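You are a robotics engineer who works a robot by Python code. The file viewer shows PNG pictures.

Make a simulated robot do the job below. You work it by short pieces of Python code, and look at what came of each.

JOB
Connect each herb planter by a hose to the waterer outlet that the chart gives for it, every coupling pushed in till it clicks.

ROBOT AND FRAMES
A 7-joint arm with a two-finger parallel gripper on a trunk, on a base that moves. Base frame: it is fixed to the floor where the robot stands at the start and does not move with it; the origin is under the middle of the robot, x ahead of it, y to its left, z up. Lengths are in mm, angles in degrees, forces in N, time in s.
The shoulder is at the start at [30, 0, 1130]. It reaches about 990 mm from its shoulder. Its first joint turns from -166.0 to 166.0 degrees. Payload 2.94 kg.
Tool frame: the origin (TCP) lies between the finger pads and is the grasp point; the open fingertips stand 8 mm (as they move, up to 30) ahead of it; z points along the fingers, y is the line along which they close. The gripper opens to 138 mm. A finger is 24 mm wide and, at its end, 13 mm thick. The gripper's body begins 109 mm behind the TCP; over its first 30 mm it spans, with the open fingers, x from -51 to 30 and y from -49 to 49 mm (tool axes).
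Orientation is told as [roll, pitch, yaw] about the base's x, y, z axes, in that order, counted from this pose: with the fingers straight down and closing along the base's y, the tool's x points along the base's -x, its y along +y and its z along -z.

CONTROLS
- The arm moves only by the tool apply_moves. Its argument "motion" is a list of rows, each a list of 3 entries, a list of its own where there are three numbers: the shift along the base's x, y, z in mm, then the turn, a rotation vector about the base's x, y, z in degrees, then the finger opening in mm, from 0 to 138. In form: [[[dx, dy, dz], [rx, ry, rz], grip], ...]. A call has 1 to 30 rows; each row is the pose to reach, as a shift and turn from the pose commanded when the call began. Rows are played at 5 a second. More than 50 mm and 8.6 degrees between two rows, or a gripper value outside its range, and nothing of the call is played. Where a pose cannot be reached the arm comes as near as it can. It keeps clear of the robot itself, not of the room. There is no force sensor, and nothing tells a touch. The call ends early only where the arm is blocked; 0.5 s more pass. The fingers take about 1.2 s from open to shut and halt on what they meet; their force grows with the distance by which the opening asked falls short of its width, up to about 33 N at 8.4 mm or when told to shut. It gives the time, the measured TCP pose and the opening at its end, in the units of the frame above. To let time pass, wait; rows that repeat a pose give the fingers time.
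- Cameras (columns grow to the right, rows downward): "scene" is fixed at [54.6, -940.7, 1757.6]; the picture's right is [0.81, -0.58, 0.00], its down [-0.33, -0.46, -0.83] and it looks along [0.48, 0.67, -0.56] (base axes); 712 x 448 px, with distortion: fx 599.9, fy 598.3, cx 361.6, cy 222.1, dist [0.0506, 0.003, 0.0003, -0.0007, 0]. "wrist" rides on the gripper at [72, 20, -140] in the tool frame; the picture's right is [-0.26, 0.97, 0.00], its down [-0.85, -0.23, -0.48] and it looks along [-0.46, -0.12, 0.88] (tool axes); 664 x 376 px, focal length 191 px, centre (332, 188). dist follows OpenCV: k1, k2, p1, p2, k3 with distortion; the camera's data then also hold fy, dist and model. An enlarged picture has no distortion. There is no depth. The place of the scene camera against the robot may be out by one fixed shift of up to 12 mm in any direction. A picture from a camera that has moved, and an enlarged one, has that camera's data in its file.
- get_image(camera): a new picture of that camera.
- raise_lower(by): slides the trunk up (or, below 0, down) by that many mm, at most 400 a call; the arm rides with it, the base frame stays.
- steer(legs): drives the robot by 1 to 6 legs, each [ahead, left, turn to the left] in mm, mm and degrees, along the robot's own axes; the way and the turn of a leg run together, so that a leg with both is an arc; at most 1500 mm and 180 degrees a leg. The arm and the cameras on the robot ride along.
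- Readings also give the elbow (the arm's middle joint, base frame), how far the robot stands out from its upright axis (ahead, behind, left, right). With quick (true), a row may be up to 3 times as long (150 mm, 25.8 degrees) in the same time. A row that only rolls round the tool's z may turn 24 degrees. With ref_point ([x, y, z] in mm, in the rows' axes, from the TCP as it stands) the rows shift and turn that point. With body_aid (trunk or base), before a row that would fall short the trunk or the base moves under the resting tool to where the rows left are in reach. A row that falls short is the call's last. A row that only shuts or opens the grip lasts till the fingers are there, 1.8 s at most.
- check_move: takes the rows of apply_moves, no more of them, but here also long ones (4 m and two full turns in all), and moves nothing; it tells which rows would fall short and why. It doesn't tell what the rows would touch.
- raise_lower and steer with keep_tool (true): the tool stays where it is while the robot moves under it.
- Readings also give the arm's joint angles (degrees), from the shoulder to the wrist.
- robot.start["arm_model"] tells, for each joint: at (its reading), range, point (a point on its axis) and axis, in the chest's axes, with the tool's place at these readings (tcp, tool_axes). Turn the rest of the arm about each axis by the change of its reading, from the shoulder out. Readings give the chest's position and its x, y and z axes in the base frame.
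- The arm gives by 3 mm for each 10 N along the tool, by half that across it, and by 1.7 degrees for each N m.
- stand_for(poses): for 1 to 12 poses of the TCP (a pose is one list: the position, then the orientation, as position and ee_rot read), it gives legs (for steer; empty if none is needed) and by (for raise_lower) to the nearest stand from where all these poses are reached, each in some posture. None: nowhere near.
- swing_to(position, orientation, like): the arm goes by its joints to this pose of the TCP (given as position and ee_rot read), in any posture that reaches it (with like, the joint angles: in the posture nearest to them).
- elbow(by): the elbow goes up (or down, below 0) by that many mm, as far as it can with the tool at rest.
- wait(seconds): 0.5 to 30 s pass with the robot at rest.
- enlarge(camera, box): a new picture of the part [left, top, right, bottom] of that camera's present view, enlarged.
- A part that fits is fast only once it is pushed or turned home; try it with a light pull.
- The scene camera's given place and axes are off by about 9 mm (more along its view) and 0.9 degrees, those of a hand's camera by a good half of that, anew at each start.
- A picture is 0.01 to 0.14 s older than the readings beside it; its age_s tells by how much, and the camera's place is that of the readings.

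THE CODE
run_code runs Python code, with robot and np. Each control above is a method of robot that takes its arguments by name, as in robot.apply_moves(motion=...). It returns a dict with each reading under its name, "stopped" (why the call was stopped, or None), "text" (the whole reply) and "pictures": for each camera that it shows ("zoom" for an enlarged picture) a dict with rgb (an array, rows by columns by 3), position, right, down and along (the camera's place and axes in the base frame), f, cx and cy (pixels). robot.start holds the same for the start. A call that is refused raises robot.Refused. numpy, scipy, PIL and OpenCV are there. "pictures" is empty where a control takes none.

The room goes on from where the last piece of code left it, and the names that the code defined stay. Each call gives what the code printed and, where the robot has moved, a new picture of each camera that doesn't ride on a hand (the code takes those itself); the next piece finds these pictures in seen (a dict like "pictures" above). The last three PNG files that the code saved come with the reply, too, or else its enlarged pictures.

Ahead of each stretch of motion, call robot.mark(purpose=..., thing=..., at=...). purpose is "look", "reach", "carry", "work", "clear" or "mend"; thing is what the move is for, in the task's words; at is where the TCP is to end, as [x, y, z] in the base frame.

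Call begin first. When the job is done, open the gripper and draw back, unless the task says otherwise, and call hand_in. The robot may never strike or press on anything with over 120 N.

Request:
begin()

```text
The code runs in /workdir/runs/start0.
time_s: 0.0
position: [416.7, -116.8, 1286.4]
ee_rot: [0.0, 0.0, 0.0]
opening: 138.2
joint angles: [9.6, 4.0, -7.7, 79.8, 0.5, 96.2, -17.3]
elbow: [88.2, -14.2, 1489.4]
trunk travel left (down, up): [-350.0, 104.0]
robot x, y, heading: [1.0, -1.2, 0.2]
stands out: [467.0, 283.0, 283.0, 283.0]
chest position: [-0.4, 0.2, 1130.1]
chest axes: [[1.0, 0.0, 0.0], [0.0, 1.0, 0.0], [0.0, 0.0, 1.0]]
at 0 s; pictures: scene
```

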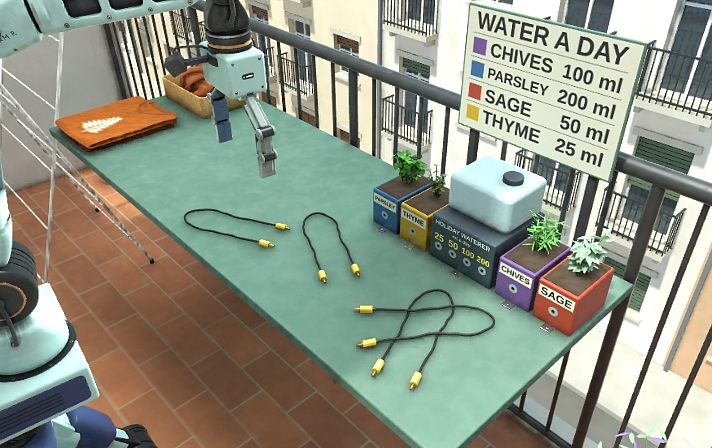

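```python
print(robot.start.keys())
for k,v in robot.start.items():
    if k!='pictures': print(k, v)
for k,p in robot.start['pictures'].items():
    print(k, {a:b for a,b in p.items() if a!='rgb'})
from PIL import Image
def zoom(cam, box, name):
    r=robot.enlarge(camera=cam, box=box)
    p=r['pictures']['zoom']
    Image.fromarray(p['rgb']).save(name)
    print(name,p['rgb'].shape,{a:b for a,b in p.items() if a!='rgb'})
    return p
z1=zoom('scene',[360,160,520,300],'z1.png')
z2=zoom('scene',[470,220,630,345],'z2.png')
z3=zoom('scene',[335,275,515,400],'z3.png')
```

```text
dict_keys(['stopped', 'text', 'time_s', 'position', 'ee_rot', 'opening', 'joint angles', 'elbow', 'trunk travel left (down, up)', 'robot x, y, heading', 'stands out', 'chest position', 'chest axes', 'pictures', 'arm_model'])
stopped None
text time_s: 0.0
position: [416.7, -116.8, 1286.4]
ee_rot: [0.0, 0.0, 0.0]
opening: 138.2
joint angles: [9.6, 4.0, -7.7, 79.8, 0.5, 96.2, -17.3]
elbow: [88.2, -14.2, 1489.4]
trunk travel left (down, up): [-350.0, 104.0]
robot x, y, heading: [1.0, -1.2, 0.2]
stands out: [467.0, 283.0, 283.0, 283.0]
chest position: [-0.4, 0.2, 1130.1]
chest axes: [[1.0, 0.0, 0.0], [0.0, 1.0, 0.0], [0.0, 0.0, 1.0]]
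time_s 0.0
position [416.7, -116.8, 1286.4]
ee_rot [0.0, 0.0, 0.0]
opening 138.2
joint angles [9.6, 4.0, -7.7, 79.8, 0.5, 96.2, -17.3]
elbow [88.2, -14.2, 1489.4]
trunk travel left (down, up) [-350.0, 104.0]
robot x, y, heading [1.0, -1.2, 0.2]
stands out [467.0, 283.0, 283.0, 283.0]
chest position [-0.4, 0.2, 1130.1]
chest axes [[1.0, 0.0, 0.0], [0.0, 1.0, 0.0], [0.0, 0.0, 1.0]]
arm_model {'at': [9.64, 4.04, -7.71, 79.82, 0.54, 96.18, -17.28], 'range': [[-164.0, 164.0], [-84.0, 118.0], [-147.0, 147.0], [2.0, 147.0], [-164.0, 164.0], [-115.0, 115.0], [-172.0, 172.0]], 'point': [[30.0, 0.0, -140.0], [30.0, 0.0, 0.0], [37.5, -1.3, 107.7], [87.6, -14.4, 356.7], [190.5, -46.1, 402.8], [416.4, -116.4, 428.4], [416.4, -116.4, 358.4]], 'axis': [[0.0, 0.0, -1.0], [0.1675, 0.9859, 0.0], [0.0694, -0.0118, 0.9975], [0.298, 0.9545, -0.0094], [0.9493, -0.2953, 0.1077], [0.297, 0.9549, 0.0], [0.0, 0.0, -1.0]], 'slides': [False, False, False, False, False, False, False], 'tcp': [416.4, -116.4, 156.4], 'tool_axes': [[-1.0, 0.0, 0.0], [0.0, 1.0, 0.0], [0.0, 0.0, -1.0]]}
scene {'position': array([  54.6, -940.7, 1757.6]), 'right': array([ 0.8129, -0.5823,  0.    ]), 'down': array([-0.3282, -0.4582, -0.8261]), 'along': array([ 0.4811,  0.6715, -0.5636]), 'f': 599.9, 'cx': 361.6, 'cy': 222.1, 'fy': 598.3, 'dist': array([ 0.0506,  0.003 ,  0.0003, -0.0007,  0.    ]), 'model': 'radial', 'age_s': 0.08}
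wrist {'position': array([ 343.9,  -95.7, 1426. ]), 'right': array([ 2.613e-01,  9.653e-01, -2.000e-04]), 'down': array([ 0.8489, -0.2297,  0.476 ]), 'along': array([ 0.4595, -0.1245, -0.8794]), 'f': 191.0, 'cx': 332.0, 'cy': 188.0, 'age_s': 0.063}
z1.png (449, 712, 3) {'position': array([  54.6, -940.7, 1757.6]), 'right': array([ 0.8129, -0.5823,  0.    ]), 'down': array([-0.3282, -0.4582, -0.8261]), 'along': array([ 0.4811,  0.6715, -0.5636]), 'f': 1921.0, 'cx': 105.7, 'cy': 199.1, 'age_s': 0.08}
z2.png (449, 712, 3) {'position': array([  54.6, -940.7, 1757.6]), 'right': array([ 0.8129, -0.5823,  0.    ]), 'down': array([-0.3282, -0.4582, -0.8261]), 'along': array([ 0.4811,  0.6715, -0.5636]), 'f': 2156.7, 'cx': -316.4, 'cy': 7.5, 'age_s': 0.08}
z3.png (449, 712, 3) {'position': array([  54.6, -940.7, 1757.6]), 'right': array([ 0.8129, -0.5823,  0.    ]), 'down': array([-0.3282, -0.4582, -0.8261]), 'along': array([ 0.4811,  0.6715, -0.5636]), 'f': 2160.9, 'cx': 128.5, 'cy': -190.6, 'age_s': 0.08}
at 0 s; pictures: z1.png, z2.png, z3.png
```

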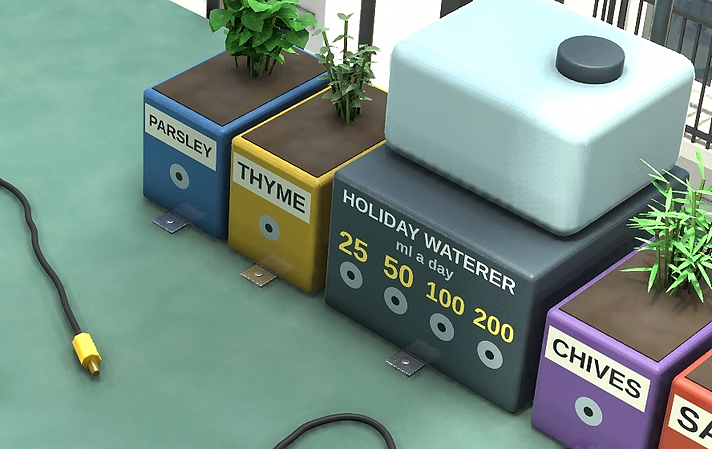

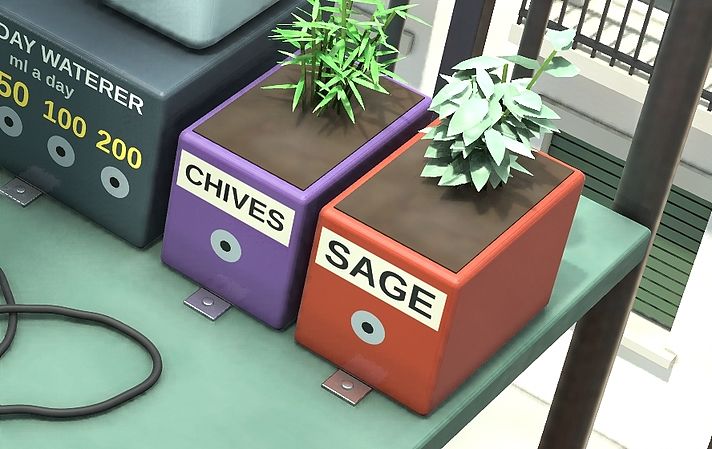

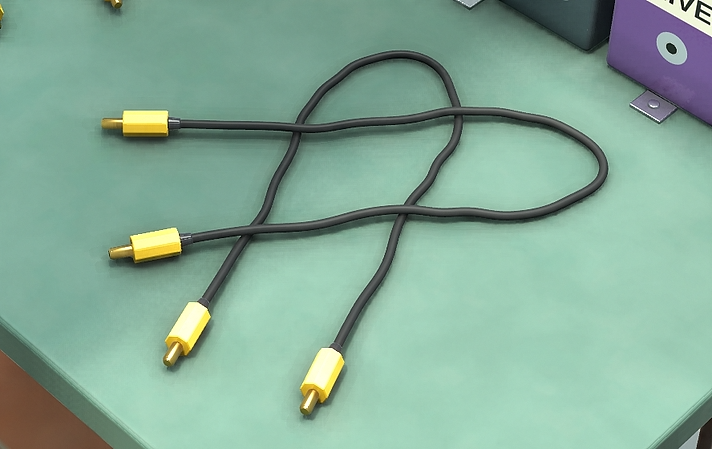

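```python
z4=zoom('scene',[175,185,375,300],'z4.png')
z5=zoom('scene',[450,0,660,180],'z5.png')
r=robot.get_image(camera='wrist'); w0=r['pictures']['wrist']; Image.fromarray(w0['rgb']).resize((1328,752),Image.LANCZOS).save('w0.png')
print({a:b for a,b in w0.items() if a!='rgb'})
```

```text
z4.png (449, 712, 3) {'position': array([  54.6, -940.7, 1757.6]), 'right': array([ 0.8129, -0.5823,  0.    ]), 'down': array([-0.3282, -0.4582, -0.8261]), 'along': array([ 0.4811,  0.6715, -0.5636]), 'f': 2147.1, 'cx': 664.0, 'cy': 151.4, 'age_s': 0.08}
z5.png (449, 712, 3) {'position': array([  54.6, -940.7, 1757.6]), 'right': array([ 0.8129, -0.5823,  0.    ]), 'down': array([-0.3282, -0.4582, -0.8261]), 'along': array([ 0.4811,  0.6715, -0.5636]), 'f': 1502.2, 'cx': -123.3, 'cy': 553.5, 'age_s': 0.08}
{'position': array([ 343.9,  -95.7, 1426. ]), 'right': array([ 2.613e-01,  9.653e-01, -2.000e-04]), 'down': array([ 0.8489, -0.2297,  0.476 ]), 'along': array([ 0.4595, -0.1245, -0.8794]), 'f': 191.0, 'cx': 332.0, 'cy': 188.0, 'age_s': 0.063}
at 0 s; pictures: z4.png, z5.png, w0.png
```

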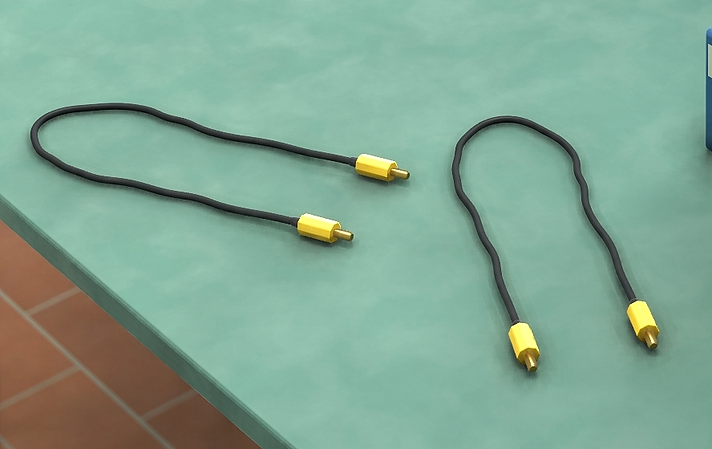

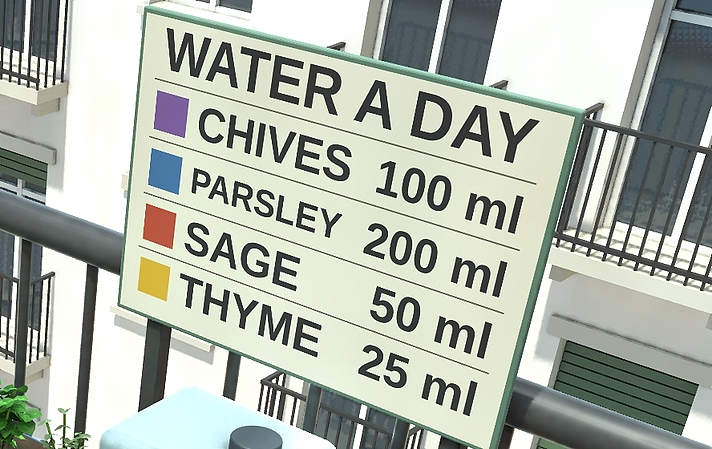

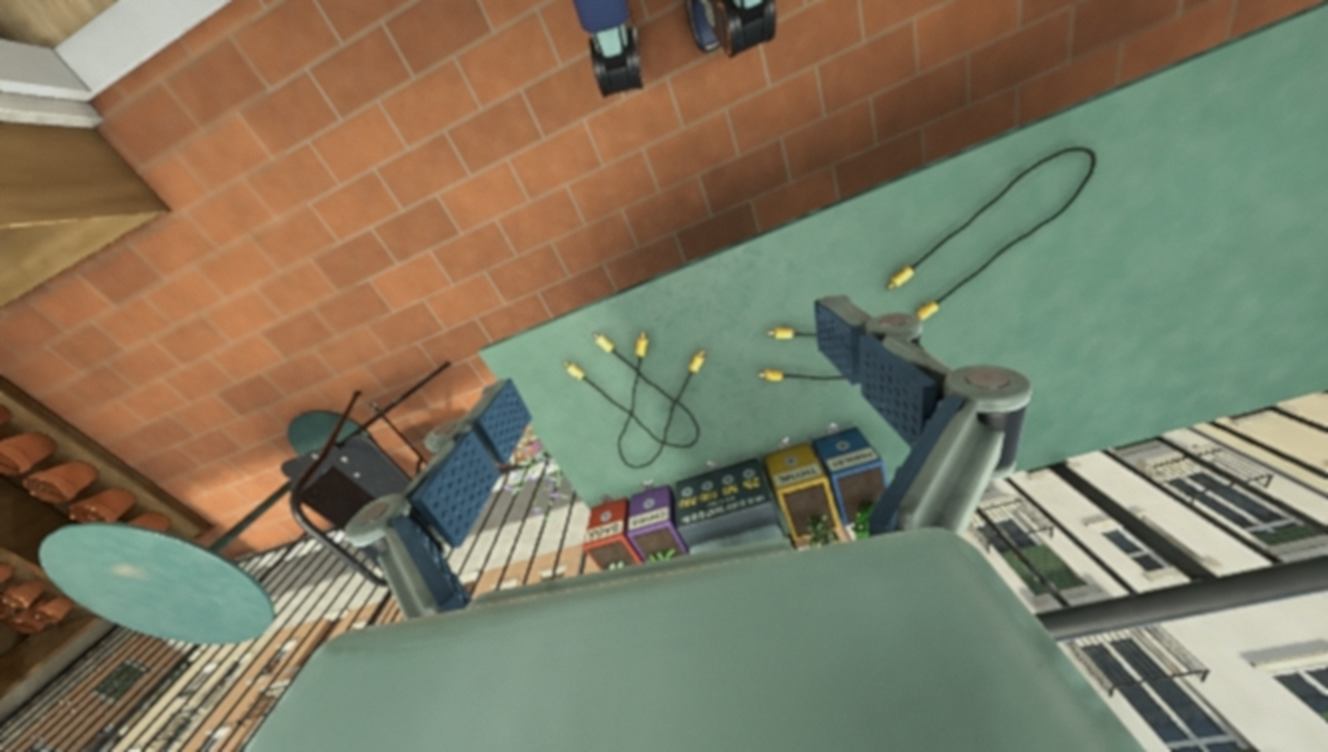

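```python
w1=zoom('wrist',[270,155,390,240],'w1.png')
w2=zoom('wrist',[370,120,490,200],'w2.png')
w3=zoom('wrist',[285,205,450,290],'w3.png')
```

```text
w1.png (376, 664, 3) {'position': array([ 343.9,  -95.7, 1426. ]), 'right': array([ 2.613e-01,  9.653e-01, -2.000e-04]), 'down': array([ 0.8489, -0.2297,  0.476 ]), 'along': array([ 0.4595, -0.1245, -0.8794]), 'f': 844.7, 'cx': 340.8, 'cy': 146.0, 'age_s': 0.063}
w2.png (376, 664, 3) {'position': array([ 343.9,  -95.7, 1426. ]), 'right': array([ 2.613e-01,  9.653e-01, -2.000e-04]), 'down': array([ 0.8489, -0.2297,  0.476 ]), 'along': array([ 0.4595, -0.1245, -0.8794]), 'f': 897.5, 'cx': -128.6, 'cy': 319.6, 'age_s': 0.063}
w3.png (376, 664, 3) {'position': array([ 343.9,  -95.7, 1426. ]), 'right': array([ 2.613e-01,  9.653e-01, -2.000e-04]), 'down': array([ 0.8489, -0.2297,  0.476 ]), 'along': array([ 0.4595, -0.1245, -0.8794]), 'f': 768.5, 'cx': 189.1, 'cy': -51.4, 'age_s': 0.063}
at 0 s; pictures: w1.png, w2.png, w3.png
```

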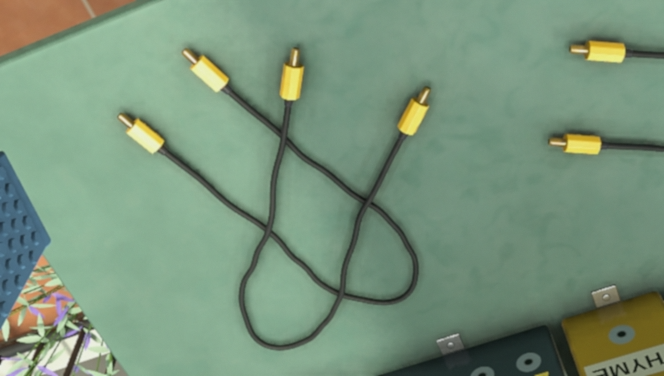

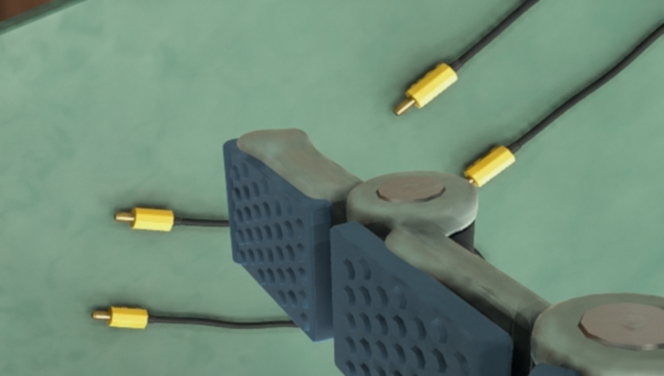

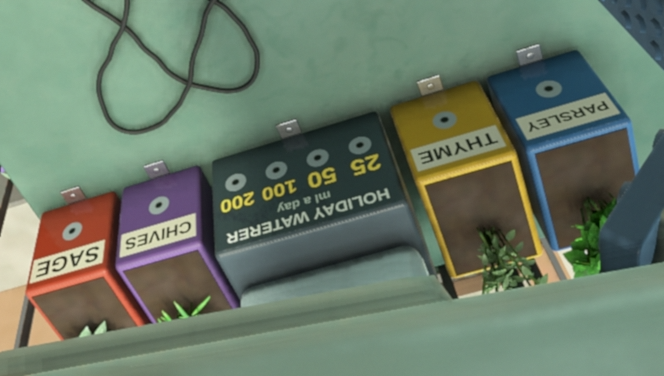

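```python
def ray(p,u,v):
    d=np.array(p['along'])+np.array(p['right'])*(u-p['cx'])/p['f']+np.array(p['down'])*(v-p['cy'])/p.get('fy',p['f'])
    return np.array(p['position'],float), d/np.linalg.norm(d)
def tri(*obs):
    A=np.zeros((3,3));b=np.zeros(3);R=[]
    for p,u,v in obs:
        o,d=ray(p,u,v);M=np.eye(3)-np.outer(d,d);A+=M;b+=M@o;R.append((o,M))
    x=np.linalg.solve(A,b)
    return x,[round(float(np.linalg.norm(M@(x-o))),1) for o,M in R]
def proj(p,X):
    d=np.array(X)-p['position'];z=d@p['along']
    return np.array([p['cx']+p['f']*(d@p['right'])/z,p['cy']+p.get('fy',p['f'])*(d@p['down'])/z])
def onz(p,u,v,z):
    o,d=ray(p,u,v);return o+d*(z-o[2])/d[2]
np.set_printoptions(precision=1,suppress=True)
pts={'parsley':((z1,179,176),(w3,548.5,89)),'thyme':((z1,269,228),(w3,444,120)),'25':((z1,351,275),(w3,360,145)),'50':((z1,395,301),(w3,318,158)),
'100':((z1,441,327),(w3,276.5,170)),'200':((z1,490,354),(w3,235,182)),'chives':((z2,226,245),(w3,159,205)),'sage':((z2,367.5,327),(w3,72,231)),
'tabP':((z1,171,222),(w3,529,54)),'tabT':((z1,258,274),(w3,430,84)),'tabW':((z1,406,362),(w3,289,127)),'tabC':((z2,207,301),(w3,156,168)),'tabS':((z2,347,385),(w3,72,194)),
'C1':((z3,145,123),(w1,413,118)),'C2':((z3,156,245),(w1,292,83)),'D1':((z3,188,326),(w1,210,74)),'D2':((z3,323,372),(w1,146,136)),
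'B1':((z4,524,340),(w2,153,219)),'B2':((z4,643,319),(w2,128,317)),'A1':((z4,318,228),(w2,432,86)),'A2':((z4,375,167),(w2,490,166))}
for k,v in pts.items(): print(k,*tri(*v))
```

```text
parsley [875.1 107.5 866. ] [7.7, 7.7]
thyme [892.4  10.9 860.9] [8.0, 8.0]
25 [907.  -71.8 857. ] [8.3, 8.3]
50 [ 914.  -115.   855.5] [7.9, 7.9]
100 [ 920.6 -158.5  854.5] [8.3, 8.3]
200 [ 927.2 -203.1  853.9] [9.0, 9.0]
chives [ 941.1 -288.3  851.2] [9.0, 9.0]
sage [ 955.7 -390.1  849.4] [9.0, 9.0]
tabP [866.  106.2 823.7] [8.1, 8.1]
tabT [881.7   9.9 819.8] [8.5, 8.5]
tabW [ 907.5 -138.   812.4] [9.4, 9.4]
tabC [ 929.2 -289.7  810.3] [9.8, 9.8]
tabS [ 944.3 -392.   808. ] [9.8, 9.8]
C1 [ 653.2 -119.3  821.9] [2.8, 2.8]
C2 [ 599.8 -204.7  817.3] [2.2, 2.2]
D1 [ 577.2 -265.3  815.6] [3.1, 3.1]
D2 [ 618.  -335.4  813.5] [4.4, 4.4]
B1 [633.   34.5 829.7] [3.4, 3.4]
B2 [711.5   7.6 827. ] [5.1, 5.1]
A1 [578.7 219.  839.3] [0.1, 0.1]
A2 [644.6 255.3 844.7] [1.6, 1.6]
at 0 s; pictures: none, as the robot has not moved
```

```python
def zc(cam,u,v,s=6,name=None):
    W,H=(712,448) if cam=='scene' else (664,376)
    w,h=W/s,H/s
    l=min(max(u-w/2,0),W-w);t=min(max(v-h/2,0),H-h)
    r=robot.enlarge(camera=cam, box=[int(round(l)),int(round(t)),int(round(l+w)),int(round(t+h))])
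    p=r['pictures']['zoom']
    if name: Image.fromarray(p['rgb']).save(name)
    return p
a=zc('scene',390,360,6); Image.fromarray(a['rgb']).resize((1424,898),Image.LANCZOS).save('a.png')
g=zc('scene',235,105,2.8); Image.fromarray(g['rgb']).resize((1424,898),Image.LANCZOS).save('g.png')
b=zc('scene',485,225,3); Image.fromarray(b['rgb']).resize((1424,898),Image.LANCZOS).save('b.png')
for p in (a,g,b): print(p['f'],p['cx'],p['cy'],p['rgb'].shape)
```

```text
3629.7 184.4 -608.8 (449, 712, 3)
1686.8 708.4 552.7 (449, 712, 3)
1792.4 -10.1 215.8 (449, 712, 3)
at 0 s; pictures: a.png, g.png, b.png
```

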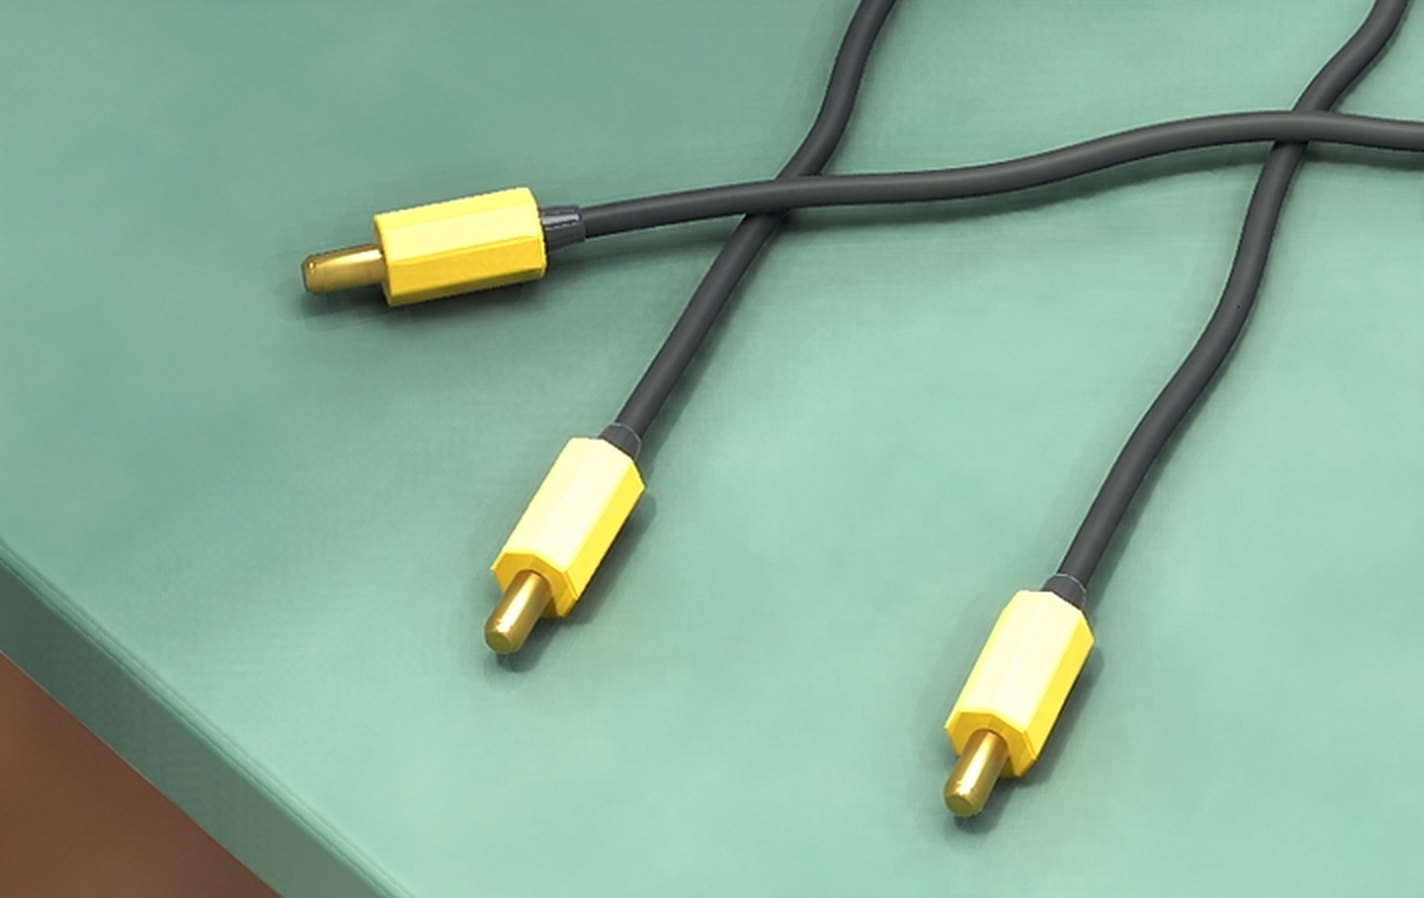

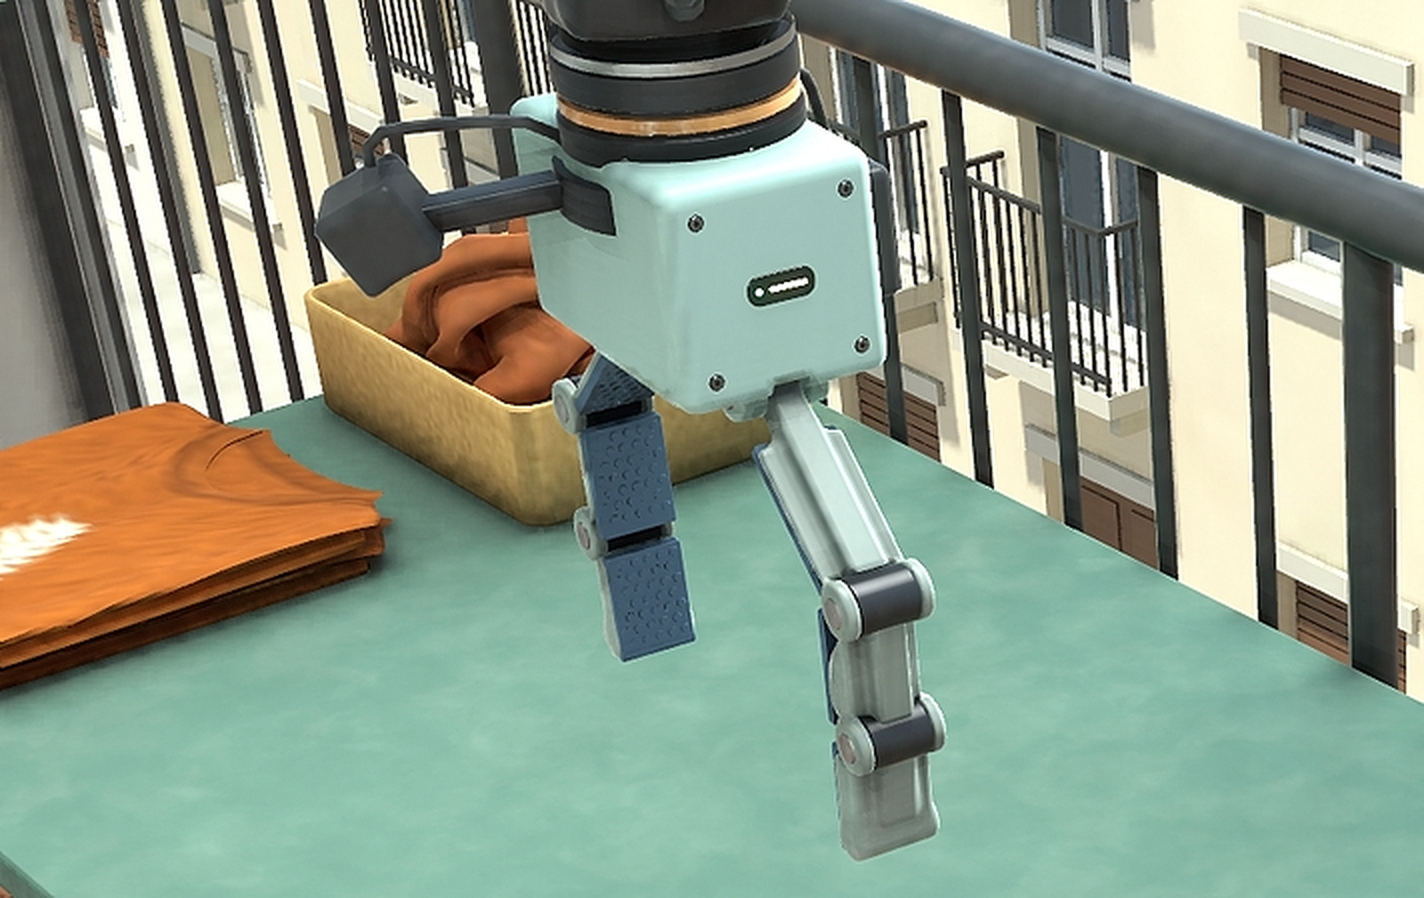

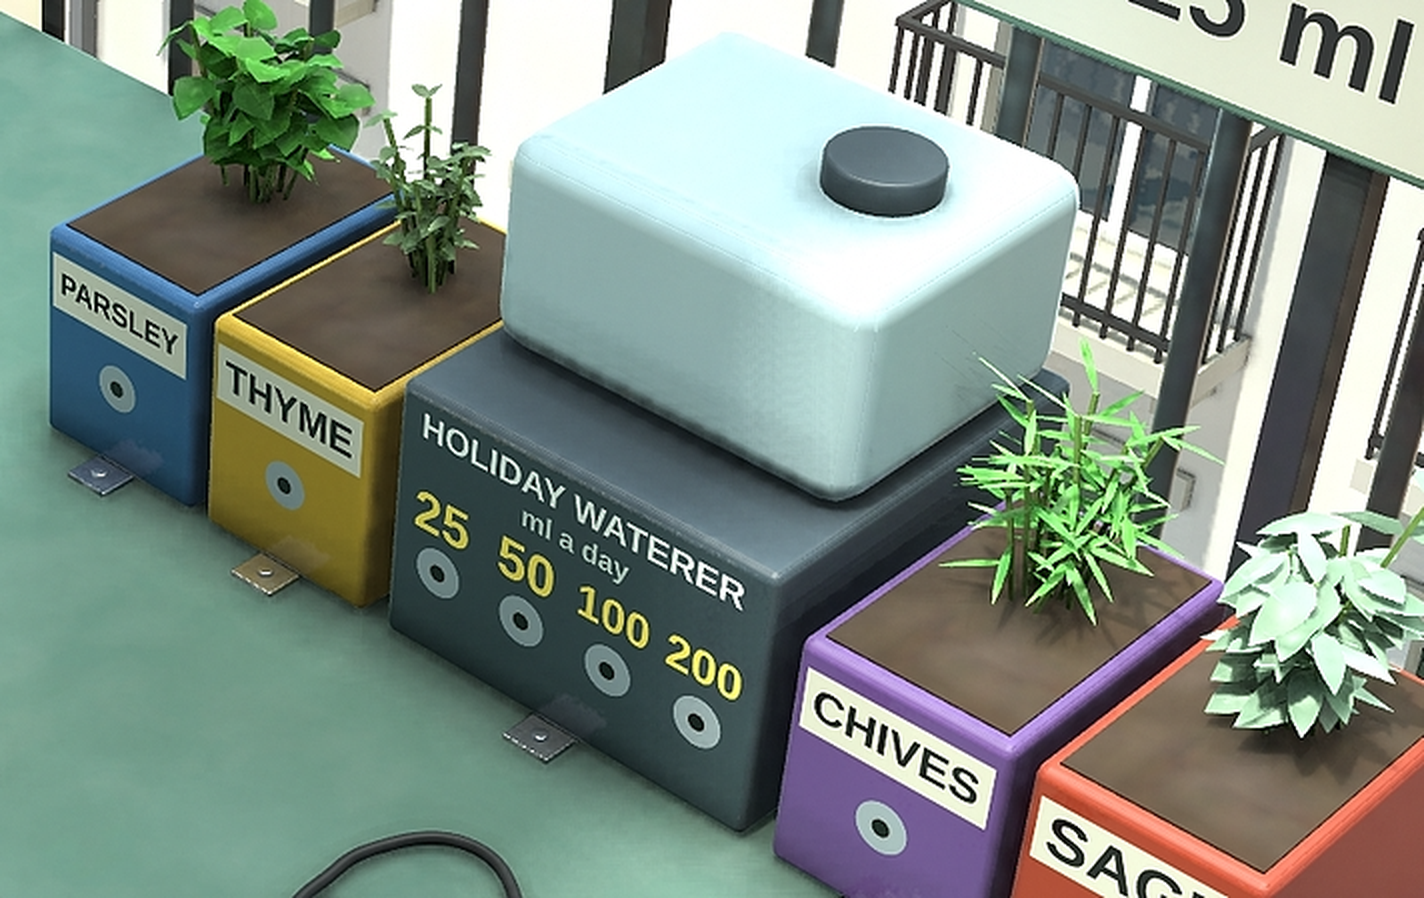

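```python
import cv2
from scipy.spatial.transform import Rotation as Rot
from scipy.optimize import least_squares
from scipy import ndimage as ndi
def Rc(p): 
    M=np.array([p['right'],p['down'],p['along']],float).T
    U,S,Vt=np.linalg.svd(M);return U@Vt
def norm_uv(p,u,v): return np.array([(u-p['cx'])/p['f'],(v-p['cy'])/p['f']])
def full_from_zoom(cam,p,u,v):
    n=norm_uv(p,u,v)
    if cam=='wrist': return 332+191*n[0],188+191*n[1]
    r2=n@n;k=1+0.0506*r2+0.003*r2*r2
    return 361.6+599.9*n[0]*k,222.1+598.3*n[1]*k
def ringfit(p,u,v,rad,dbg=None):
    # centre of the dark hole inside light ring
    g=p['rgb'].astype(float).mean(2)
    u0,v0=int(round(u)),int(round(v));R=int(rad)
    x0,y0=max(u0-R,0),max(v0-R,0)
    sub=g[y0:v0+R+1,x0:u0+R+1]
    s=ndi.gaussian_filter(sub,1.0)
    best=None
    for th in np.linspace(s.min()+10,s.max()-10,12):
        m=s>th; f=ndi.binary_fill_holes(m)&~m
        lab,n=ndi.label(f)
        for i in range(1,n+1):
            yy,xx=np.nonzero(lab==i)
            if len(yy)<8: continue
            ring=ndi.binary_dilation(lab==i,iterations=4)&~ndi.binary_dilation(lab==i,iterations=2)
            lo=s[lab==i].min();hi=np.median(s[ring])
            sc=(hi-lo)-abs(th-(hi+lo)/2)-0.5*np.hypot(xx.mean()+x0-u,yy.mean()+y0-v)
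            if best is None or sc>best[0]: best=(sc,lab==i,lo,hi)
    if best is None: return None
    _,m,lo,hi=best
    mm=ndi.binary_dilation(m,iterations=2)
    w=np.clip((hi-s)/(hi-lo),0,1); w=np.clip((w-0.25)/0.5,0,1)*mm
    yy,xx=np.mgrid[:s.shape[0],:s.shape[1]]
    return (w*xx).sum()/w.sum()+x0,(w*yy).sum()/w.sum()+y0,w.sum()
SOCK=['parsley','thyme','25','50','100','200','chives','sage']
OBS=[]  # (cam, pic meta, name, u, v, sigma px)
def meta(p): return {a:b for a,b in p.items() if a!='rgb'}
tiles=[]
for k in SOCK:
    for cam,(p,u,v) in zip(('scene','wrist'),pts[k]):
        U,V=full_from_zoom(cam,p,u,v)
        q=zc(cam,U,V,6)
        n=norm_uv(p,u,v);uu,vv=q['cx']+q['f']*n[0],q['cy']+q['f']*n[1]
        r=ringfit(q,uu,vv,35 if cam=='scene' else 22)
        print(k,cam,round(uu,1),round(vv,1),np.round(r,1))
        OBS.append((cam,meta(q),k,r[0],r[1],0.5))
```

```text
parsley scene 356.1 223.7 [355.5 224.  143.9]
parsley wrist 330.8 187.3 [330.7 186.4  69.9]
thyme scene 357.1 225.0 [356.1 224.7 162.7]
thyme wrist 331.0 188.5 [331.3 187.8  64. ]
25 scene 355.2 226.0 [354.5 225.7 179.1]
25 wrist 331.7 189.8 [331.  189.5  59.7]
50 scene 356.9 223.6 [357.1 222.6 193.4]
50 wrist 332.1 188.2 [331.  187.1  60.7]
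100 scene 356.5 224.1 [357.1 224.4 201.4]
100 wrist 333.3 188.1 [332.3 187.7  55.8]
200 scene 356.0 224.2 [354.7 225.2 210.7]
200 wrist 331.4 187.9 [331.7 187.8  53.4]
chives scene 356.9 222.8 [355.3 224.  236.4]
chives wrist 332.2 189.2 [331.4 188.9  50.2]
sage scene 356.7 222.9 [356.3 223.6 271.7]
sage wrist 331.4 186.0 [331.  185.5  47.1]
at 0 s; pictures: 027_zoom.png, 028_zoom.png, 029_zoom.png
```

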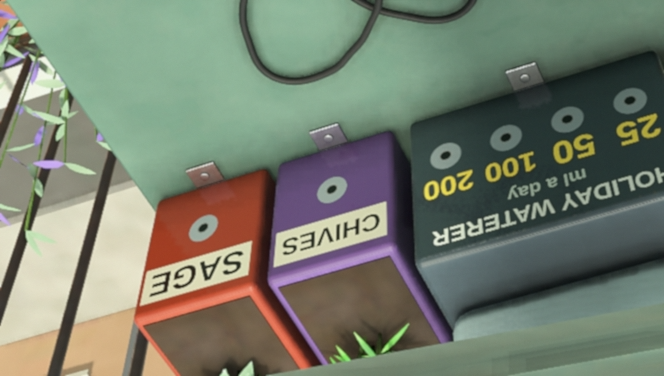

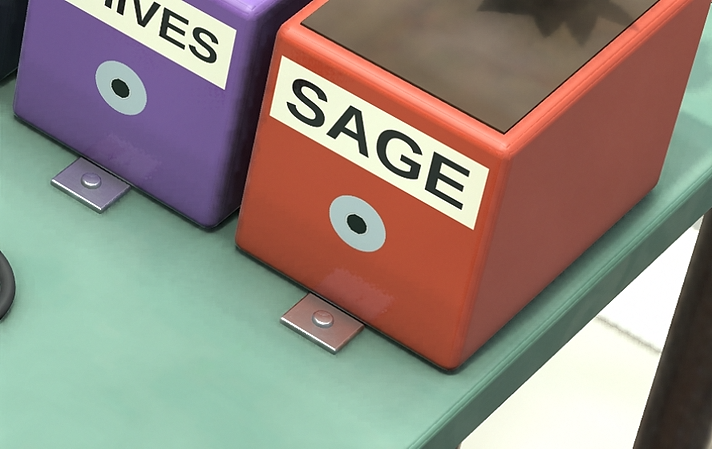

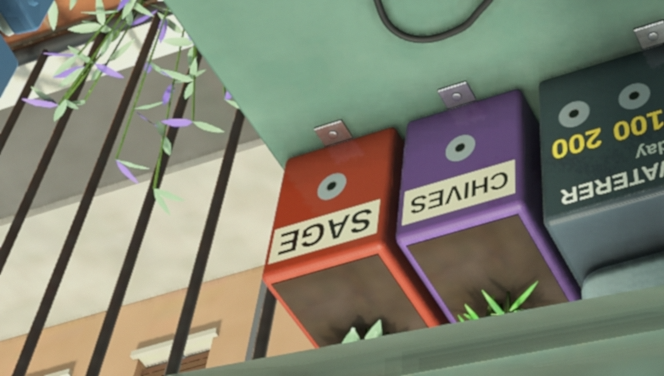

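```python
def ymask(rgb):
    f=rgb.astype(float);R,G,B=f[...,0],f[...,1],f[...,2]
    m=(R-G>-18)&(R-B>22)&(G-B>12)&(G>0.62*R)
    m=ndi.binary_closing(m,iterations=1);m=ndi.binary_fill_holes(m)
    return ndi.binary_opening(m,iterations=1)
def blob(p,u,v):
    m=ymask(p['rgb']);lab,n=ndi.label(m)
    best=None
    for i in range(1,n+1):
        yy,xx=np.nonzero(lab==i)
        if len(yy)<100: continue
        d=np.min(np.hypot(xx-u,yy-v))
        if best is None or d<best[0]: best=(d,i)
    return lab==best[1]
def contour(m,n=120):
    M=cv2.resize(m.astype(np.uint8)*255,None,fx=3,fy=3,interpolation=cv2.INTER_LINEAR)>127
    cs,_=cv2.findContours(M.astype(np.uint8),cv2.RETR_EXTERNAL,cv2.CHAIN_APPROX_NONE)
    c=max(cs,key=len)[:,0,:].astype(float);c=(c+0.5)/3-0.5
    return c[np.linspace(0,len(c)-1,n).astype(int)]
PL=['A1','A2','B1','B2','C1','C2','D1','D2']
PC={}
tiles=[]
for k in PL:
    for cam,(p,u,v) in zip(('scene','wrist'),pts[k]):
        U,V=full_from_zoom(cam,p,u,v)
        q=zc(cam,U,V,6)
        n=norm_uv(p,u,v);uu,vv=q['cx']+q['f']*n[0],q['cy']+q['f']*n[1]
        m=blob(q,uu,vv);c=contour(m)
        PC[k,cam]=(q,c)
        im=q['rgb'].copy()
        for x,y in c: im[int(round(y)),int(round(x))]=(255,0,0)
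        tiles.append(cv2.resize(im[int(vv)-80:int(vv)+80,int(uu)-80:int(uu)+80],(320,320)))
Image.fromarray(np.vstack([np.hstack(tiles[i:i+4]) for i in range(0,16,4)])).save('t.png')
```

```text
at 0 s; pictures: t.png
```

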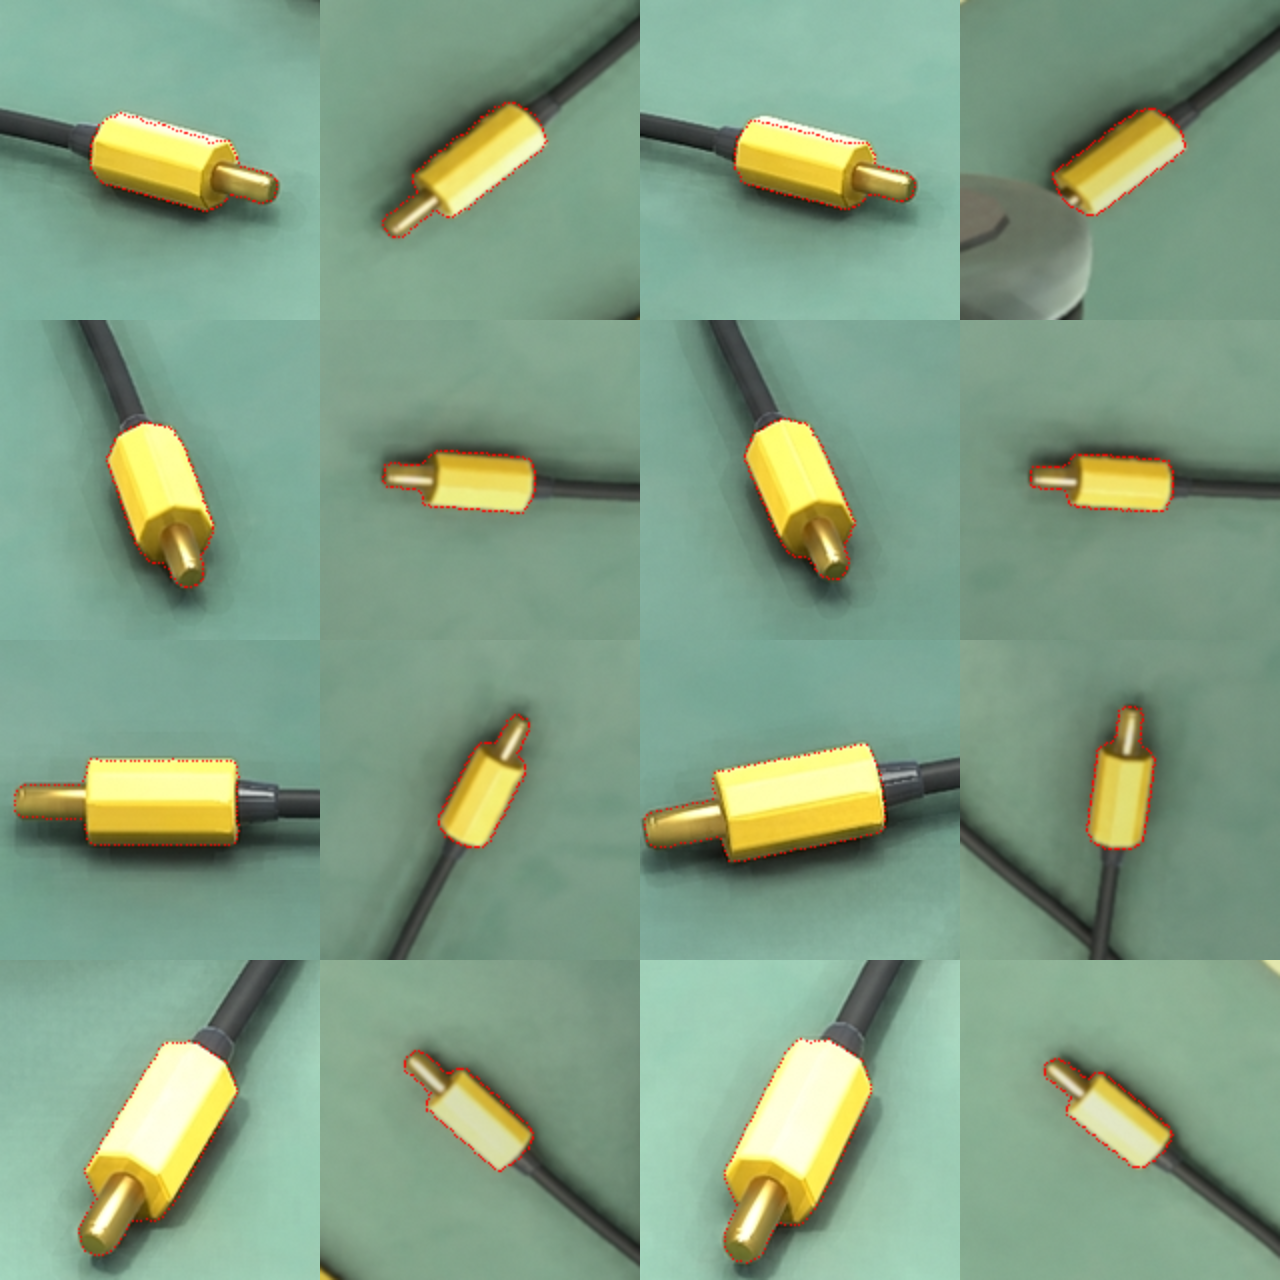

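```python
import time
CAL=np.zeros(12)
def campose(cam,p,cal=None):
    cal=CAL if cal is None else cal
    R=p.get('_R')
    if R is None: R=p['_R']=Rc(p)
    if cam=='scene':
        return np.array(p['position'])+cal[0:3], Rot.from_rotvec(np.radians(cal[3:6])).as_matrix()@R
    return np.array(p['position'])+R@cal[6:9], R@Rot.from_rotvec(np.radians(cal[9:12])).as_matrix()
def P(cam,p,X,cal=None,pose=None):
    o,R=campose(cam,p,cal) if pose is None else pose
    d=(np.atleast_2d(X)-o)@R
    return np.c_[p['cx']+p['f']*d[:,0]/d[:,2],p['cy']+p['f']*d[:,1]/d[:,2]]
def RAY(cam,p,u,v):
    o,R=campose(cam,p);d=R@np.r_[norm_uv(p,u,v),1];return o,d/np.linalg.norm(d)
def ONZ(cam,p,u,v,z):
    o,d=RAY(cam,p,u,v);return o+d*(z-o[2])/d[2]
def TRI(*obs):
    A=np.zeros((3,3));b=np.zeros(3);R=[]
    for cam,p,u,v in obs:
        o,d=RAY(cam,p,u,v);M=np.eye(3)-np.outer(d,d);A+=M;b+=M@o;R.append((o,M))
    x=np.linalg.solve(A,b)
    return x,[round(float(np.linalg.norm(M@(x-o))),1) for o,M in R]
a8=np.radians(22.5+45*np.arange(8));a16=np.radians(22.5*np.arange(16))
def plugpts(dim):
    w,L,d,l=dim;r=w/2/np.cos(np.pi/8)
    body=np.vstack([np.c_[np.full(8,s*L/2),r*np.cos(a8),r*np.sin(a8)] for s in(-1,1)])
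    pin=np.vstack([np.c_[np.full(16,x),q*np.cos(a16),q*np.sin(a16)] for x,q in((L/2-2,d/2),(L/2+l-1.2,d/2),(L/2+l,d/2-1.0))])
    return body,pin
def sdpoly(V,c):
    idx=cv2.convexHull(V.astype(np.float32),returnPoints=False)[:,0];H=V[idx]
    E=np.roll(H,-1,0)-H;L2=(E*E).sum(1)+1e-12
    D=c[:,None,:]-H[None];t=np.clip((D*E).sum(2)/L2,0,1)
    dist=np.linalg.norm(D-t[...,None]*E,axis=2).min(1)
    cr=E[None,:,0]*D[...,1]-E[None,:,1]*D[...,0]
    ins=(cr>=-1e-9).all(1)|(cr<=1e-9).all(1)
    return np.where(ins,-dist,dist)
def plugR(yaw,pitch=0,roll=0): return Rot.from_euler('ZYX',[yaw,pitch,roll],degrees=True).as_matrix()
def plugres(cam,p,c,X,R,dim,cal=None):
    body,pin=plugpts(dim);pose=campose(cam,p,cal)
    return np.minimum(sdpoly(P(cam,p,body@R.T+X,pose=pose),c),sdpoly(P(cam,p,pin@R.T+X,pose=pose),c))
yaw0={'A1':-65,'A2':-62,'B1':-108,'B2':-108,'C1':145,'C2':160,'D1':-148,'D2':-148}
POBS=[(k,cam,meta(q),c[::2]) for (k,cam),(q,c) in PC.items() if (k,cam)!=('A2','wrist')]
def unpack(x):
    return x[:12],x[12:16],x[16],x[17],x[18:34].reshape(8,2),x[34:58].reshape(8,3),x[58:60]
def resid(x):
    cal,dim,zp,zs,S,Q,bias=unpack(x);r=[cal/np.array([6,6,6,.55,.55,.55,3,3,3,.3,.3,.3]),bias/0.5]
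    for cam,p,k,u,v,s in OBS:
        r.append((P(cam,p,np.r_[S[SOCK.index(k)],zs],cal)[0]-[u,v])/s)
    for k,cam,p,c in POBS:
        q=Q[PL.index(k)]
        r.append((plugres(cam,p,c,np.r_[q[:2],zp],plugR(q[2]),dim,cal)-bias[int(cam=='wrist')])/2.0)
    return np.concatenate(r)
x0=np.r_[np.zeros(12),16,28,6.5,14,825,860,np.array([tri(*pts[k])[0][:2] for k in SOCK]).ravel(),np.array([np.r_[tri(*pts[k])[0][:2],yaw0[k]] for k in PL]).ravel(),0,0]
# first with centres only
def res0(x):
    cal,dim,zp,zs,S,Q,b=unpack(x);r=[cal/np.array([6,6,6,.55,.55,.55,3,3,3,.3,.3,.3]),(x-x0)[12:16],(x-x0)[36:58:3],b]
    for cam,p,k,u,v,s in OBS: r.append((P(cam,p,np.r_[S[SOCK.index(k)],zs],cal)[0]-[u,v])/s)
    for k in PL:
        for cam,(p,u,v) in zip(('scene','wrist'),pts[k]): r.append((P(cam,p,np.r_[Q[PL.index(k)][:2],zp],cal)[0]-[u,v])/1.0)
    return np.concatenate(r)
t=time.time();s0=least_squares(res0,x0);s1=least_squares(resid,s0.x,loss='soft_l1',max_nfev=30);print(time.time()-t)
cal,dim,zp,zs,S,Q,bias=unpack(s1.x);CAL=cal.copy();DIM=dim.copy()
np.set_printoptions(precision=2,suppress=True)
print(cal,dim,zp,zs,bias,s1.cost,len(s1.fun));print(S);print(Q)
cov=np.linalg.inv(s1.jac.T@s1.jac);print(np.sqrt(np.diag(cov))[:22])
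print(s1.fun[14:46]*0.5)
```

```text
9.571736812591553
[ 7.13 -4.15 -9.92 -0.03  0.79 -0.44  0.53 -0.57 -2.18 -0.06  0.1   0.22] [15.11 28.36  6.64 13.68] 790.8479939819792 827.2022273812372 [0.22 0.78] 61.20700415023156 946
[[ 903.22  122.06]
 [ 915.74   18.17]
 [ 926.52  -69.95]
 [ 931.92 -115.33]
 [ 937.37 -160.77]
 [ 942.93 -206.03]
 [ 953.53 -294.28]
 [ 966.06 -398.2 ]]
[[ 598.99  247.96  -59.26]
 [ 671.96  290.32  -57.56]
 [ 648.79   44.54 -109.89]
 [ 728.96   15.22 -109.82]
 [ 664.55 -117.8   141.78]
 [ 606.34 -206.58  157.45]
 [ 582.46 -270.13 -152.19]
 [ 622.53 -342.2  -151.26]]
[6.28 7.78 6.32 0.1  0.17 0.32 3.06 3.   3.98 0.17 0.18 0.28 0.34 0.39
 0.35 0.26 7.48 7.32 7.3  5.47 7.25 4.99]
[-0.    0.15  0.11  0.09 -0.03 -0.06 -0.07  0.02 -0.03  0.06  0.03  0.1
 -0.08  0.02 -0.04  0.17 -0.03 -0.07 -0.1   0.01  0.01  0.02  0.03 -0.01
  0.03  0.01  0.04 -0.06  0.05 -0.02  0.03 -0.14]
at 0 s; pictures: none, as the robot has not moved
```

```python
ZT=zp-DIM[0]/2
sc0=robot.start['pictures']['scene']
def und(u,v):
    K=np.array([[599.9,0,361.6],[0,598.3,222.1],[0,0,1]]);n=cv2.undistortPoints(np.array([[[u,v]]],float),K,sc0['dist'])[0,0]
    return 361.6+599.9*n[0],222.1+599.9*n[1]
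scm=meta(sc0)
print('table edges')
for u,v in [(50,130),(175,240),(335,377),(400,434),(633,285),(480,432),(300,125)]: print((u,v),ONZ('scene',scm,*und(u,v),ZT))
for u,v in [(480/2,352/2),(1326/2,8/2),(900/2,183/2)]: print('w',ONZ('wrist',meta(w0),u,v,ZT))
def length(p,L): 
    X=np.array([ONZ('scene',p,u,v,ZT+3) for u,v in L]);return np.linalg.norm(np.diff(X,axis=0),axis=1).sum(),X
HA=length(z4,[(297,222),(250,212),(200,199),(150,187),(100,179),(60,164),(36,145),(35,128),(55,113),(90,106),(130,106),(170,118),(215,133),(270,143),(355,162)])
HB=length(z4,[(516,322),(498,280),(494,255),(475,220),(458,185),(458,150),(475,128),(505,119),(540,128),(572,152),(583,185),(588,212),(610,245),(633,300)])
HC=length(z3,[(168,124),(240,125),(310,128),(370,120),(420,118),(470,111),(530,117),(580,138),(603,168),(590,190),(545,210),(500,215),(450,212),(400,210),(340,221),(290,228),(240,230),(180,238)])
HD=length(z3,[(203,304),(235,255),(265,212),(278,175),(295,145),(305,110),(335,78),(370,59),(405,54),(440,68),(457,105),(452,145),(430,178),(405,210),(390,250),(370,288),(335,350)])
print([h[0] for h in (HA,HB,HC,HD)])
# row frame
dirv=S[0]-S[-1];dirv/=np.linalg.norm(dirv);N=np.array([dirv[1],-dirv[0],0]);T=np.r_[dirv,0];print('N',N,np.degrees(np.arctan2(N[1],N[0])),(S-S[0])@N[:2],(S-S[0])@T[:2])
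def onplane(cam,p,u,v,X0,n):
    o,d=RAY(cam,p,u,v);return o+d*((X0-o)@n)/(d@n)
X0=np.r_[S[5],zs]
def rf(X): return np.array([(X-X0)@N,(X-X0)@T,X[2]-ZT])
bb=dict(meta(b)); 
for nm,u,v in [('wat top r',775,578),('wat top l',408,385),('chive top',1015,750),('wat bot',738,832)]:
    print(nm,rf(onplane('scene',bb,u/2,v/2,X0,N)))
h=onplane('scene',bb,775/2,578/2,X0,N)[2]
tb=ONZ('scene',bb,835/2,503/2,h);print('tank bottom',rf(tb));print('tank top',rf(onplane('scene',bb,875/2,325/2,tb,N)))
```

```text
table edges
(50, 130) [ 317.78 1326.9   783.29]
(175, 240) [417.16 417.74 783.29]
(335, 377) [ 498.51 -234.66  783.29]
(400, 434) [ 520.37 -418.39  783.29]
(633, 285) [1236.03 -424.75  783.29]
(480, 432) [ 642.83 -502.8   783.29]
(300, 125) [1058.3   826.36  783.29]
w [ 541.09 -500.36  783.29]
w [391.57 762.45 783.29]
w [455.26 245.68 783.29]
[np.float64(569.2816208325502), np.float64(549.8348242195174), np.float64(583.4824752837735), np.float64(563.2586381827782)]
N [0.99 0.12 0.  ] 6.887057849093718 [ 0.   -0.03  0.11  0.03 -0.01  0.08  0.02  0.  ] [   0.   -104.64 -193.42 -239.12 -284.88 -330.49 -419.37 -524.04]
wat top r [ -0.   -26.78 130.88]
wat top l [  0.   159.78 129.25]
chive top [  -0.   -137.59  112.25]
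wat bot [  0.   -26.7    2.29]
tank bottom [ 56.79 -13.39 130.88]
tank top [ 56.79 -18.7  217.13]
at 0 s; pictures: none, as the robot has not moved
```

```python
for u,v in [(447,365),(357,392),(612,92),(745,52),(165,210),(95,100)]: print('floor',ONZ('wrist',meta(w0),u/2,v/2,0))
R0=np.diag([-1.,1,-1])
TH=20.
def toolR(rpy): return Rot.from_euler('xyz',rpy,degrees=True).as_matrix()@R0
def rpy_of(R): return Rot.from_matrix(R@R0.T).as_euler('xyz',degrees=True)
YAWN=np.degrees(np.arctan2(N[1],N[0]))
poses=[]
for k,q in zip(PL,Q):
    R=toolR([0,-TH,q[2]]);tip=np.r_[q[:2],ZT+6];poses.append(list(np.round(tip-29*R[:,2],1))+[0,-TH,float(q[2])])
for k in ['parsley','25','200','sage']:
    R=toolR([0,-TH,YAWN]);tip=np.r_[S[SOCK.index(k)],zs-2]-12*N;poses.append(list(np.round(tip-29*R[:,2],1))+[0,-TH,YAWN])
poses=[[float(a) for a in p] for p in poses]
print(robot.stand_for(poses=poses)['text'])
def topview(name,p=None,cam='scene',z=None,xr=(450,1050),yr=(-500,550),s=1.0):
    z=ZT+4 if z is None else z
    ys=np.arange(yr[1],yr[0],-1/s);xs=np.arange(xr[1],xr[0],-1/s)
    YY,XX=np.meshgrid(ys,xs);X=np.c_[XX.ravel(),YY.ravel(),np.full(XX.size,z)]
    uv=P(cam,p,X).astype(np.float32)
    im=cv2.remap(p['rgb'],uv[:,0].reshape(XX.shape),uv[:,1].reshape(XX.shape),cv2.INTER_CUBIC)
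    for x in range(500,1050,100):
        if xr[0]<x<xr[1]: r=int((xr[1]-x)*s);im[r,::4]=(255,255,255);cv2.putText(im,str(x),(2,r-2),0,0.4,(255,0,0),1)
    for y in range(-500,600,100):
        if yr[0]<y<yr[1]: c=int((yr[1]-y)*s);im[::4,c]=(255,255,255);cv2.putText(im,str(y),(c+2,12),0,0.4,(255,0,0),1)
    Image.fromarray(im).save(name)
def scene_top(name='top.png'):
    p=robot.enlarge(camera='scene',box=[170,150,620,430])['pictures']['zoom'];topview(name,p,s=1.2)
scene_top()
```

```text
floor [  799.95 -1155.08     0.  ]
floor [  813.75 -1599.57     0.  ]
floor [ 105.2  -188.48    0.  ]
floor [117.66 216.04   0.  ]
floor [   12.66 -1773.08     0.  ]
floor [ -290.11 -1712.02     0.  ]
legs: [[300.0, -75.0, 0.0]]
by: 0.0
at 0 s; pictures: scene, top.png
```

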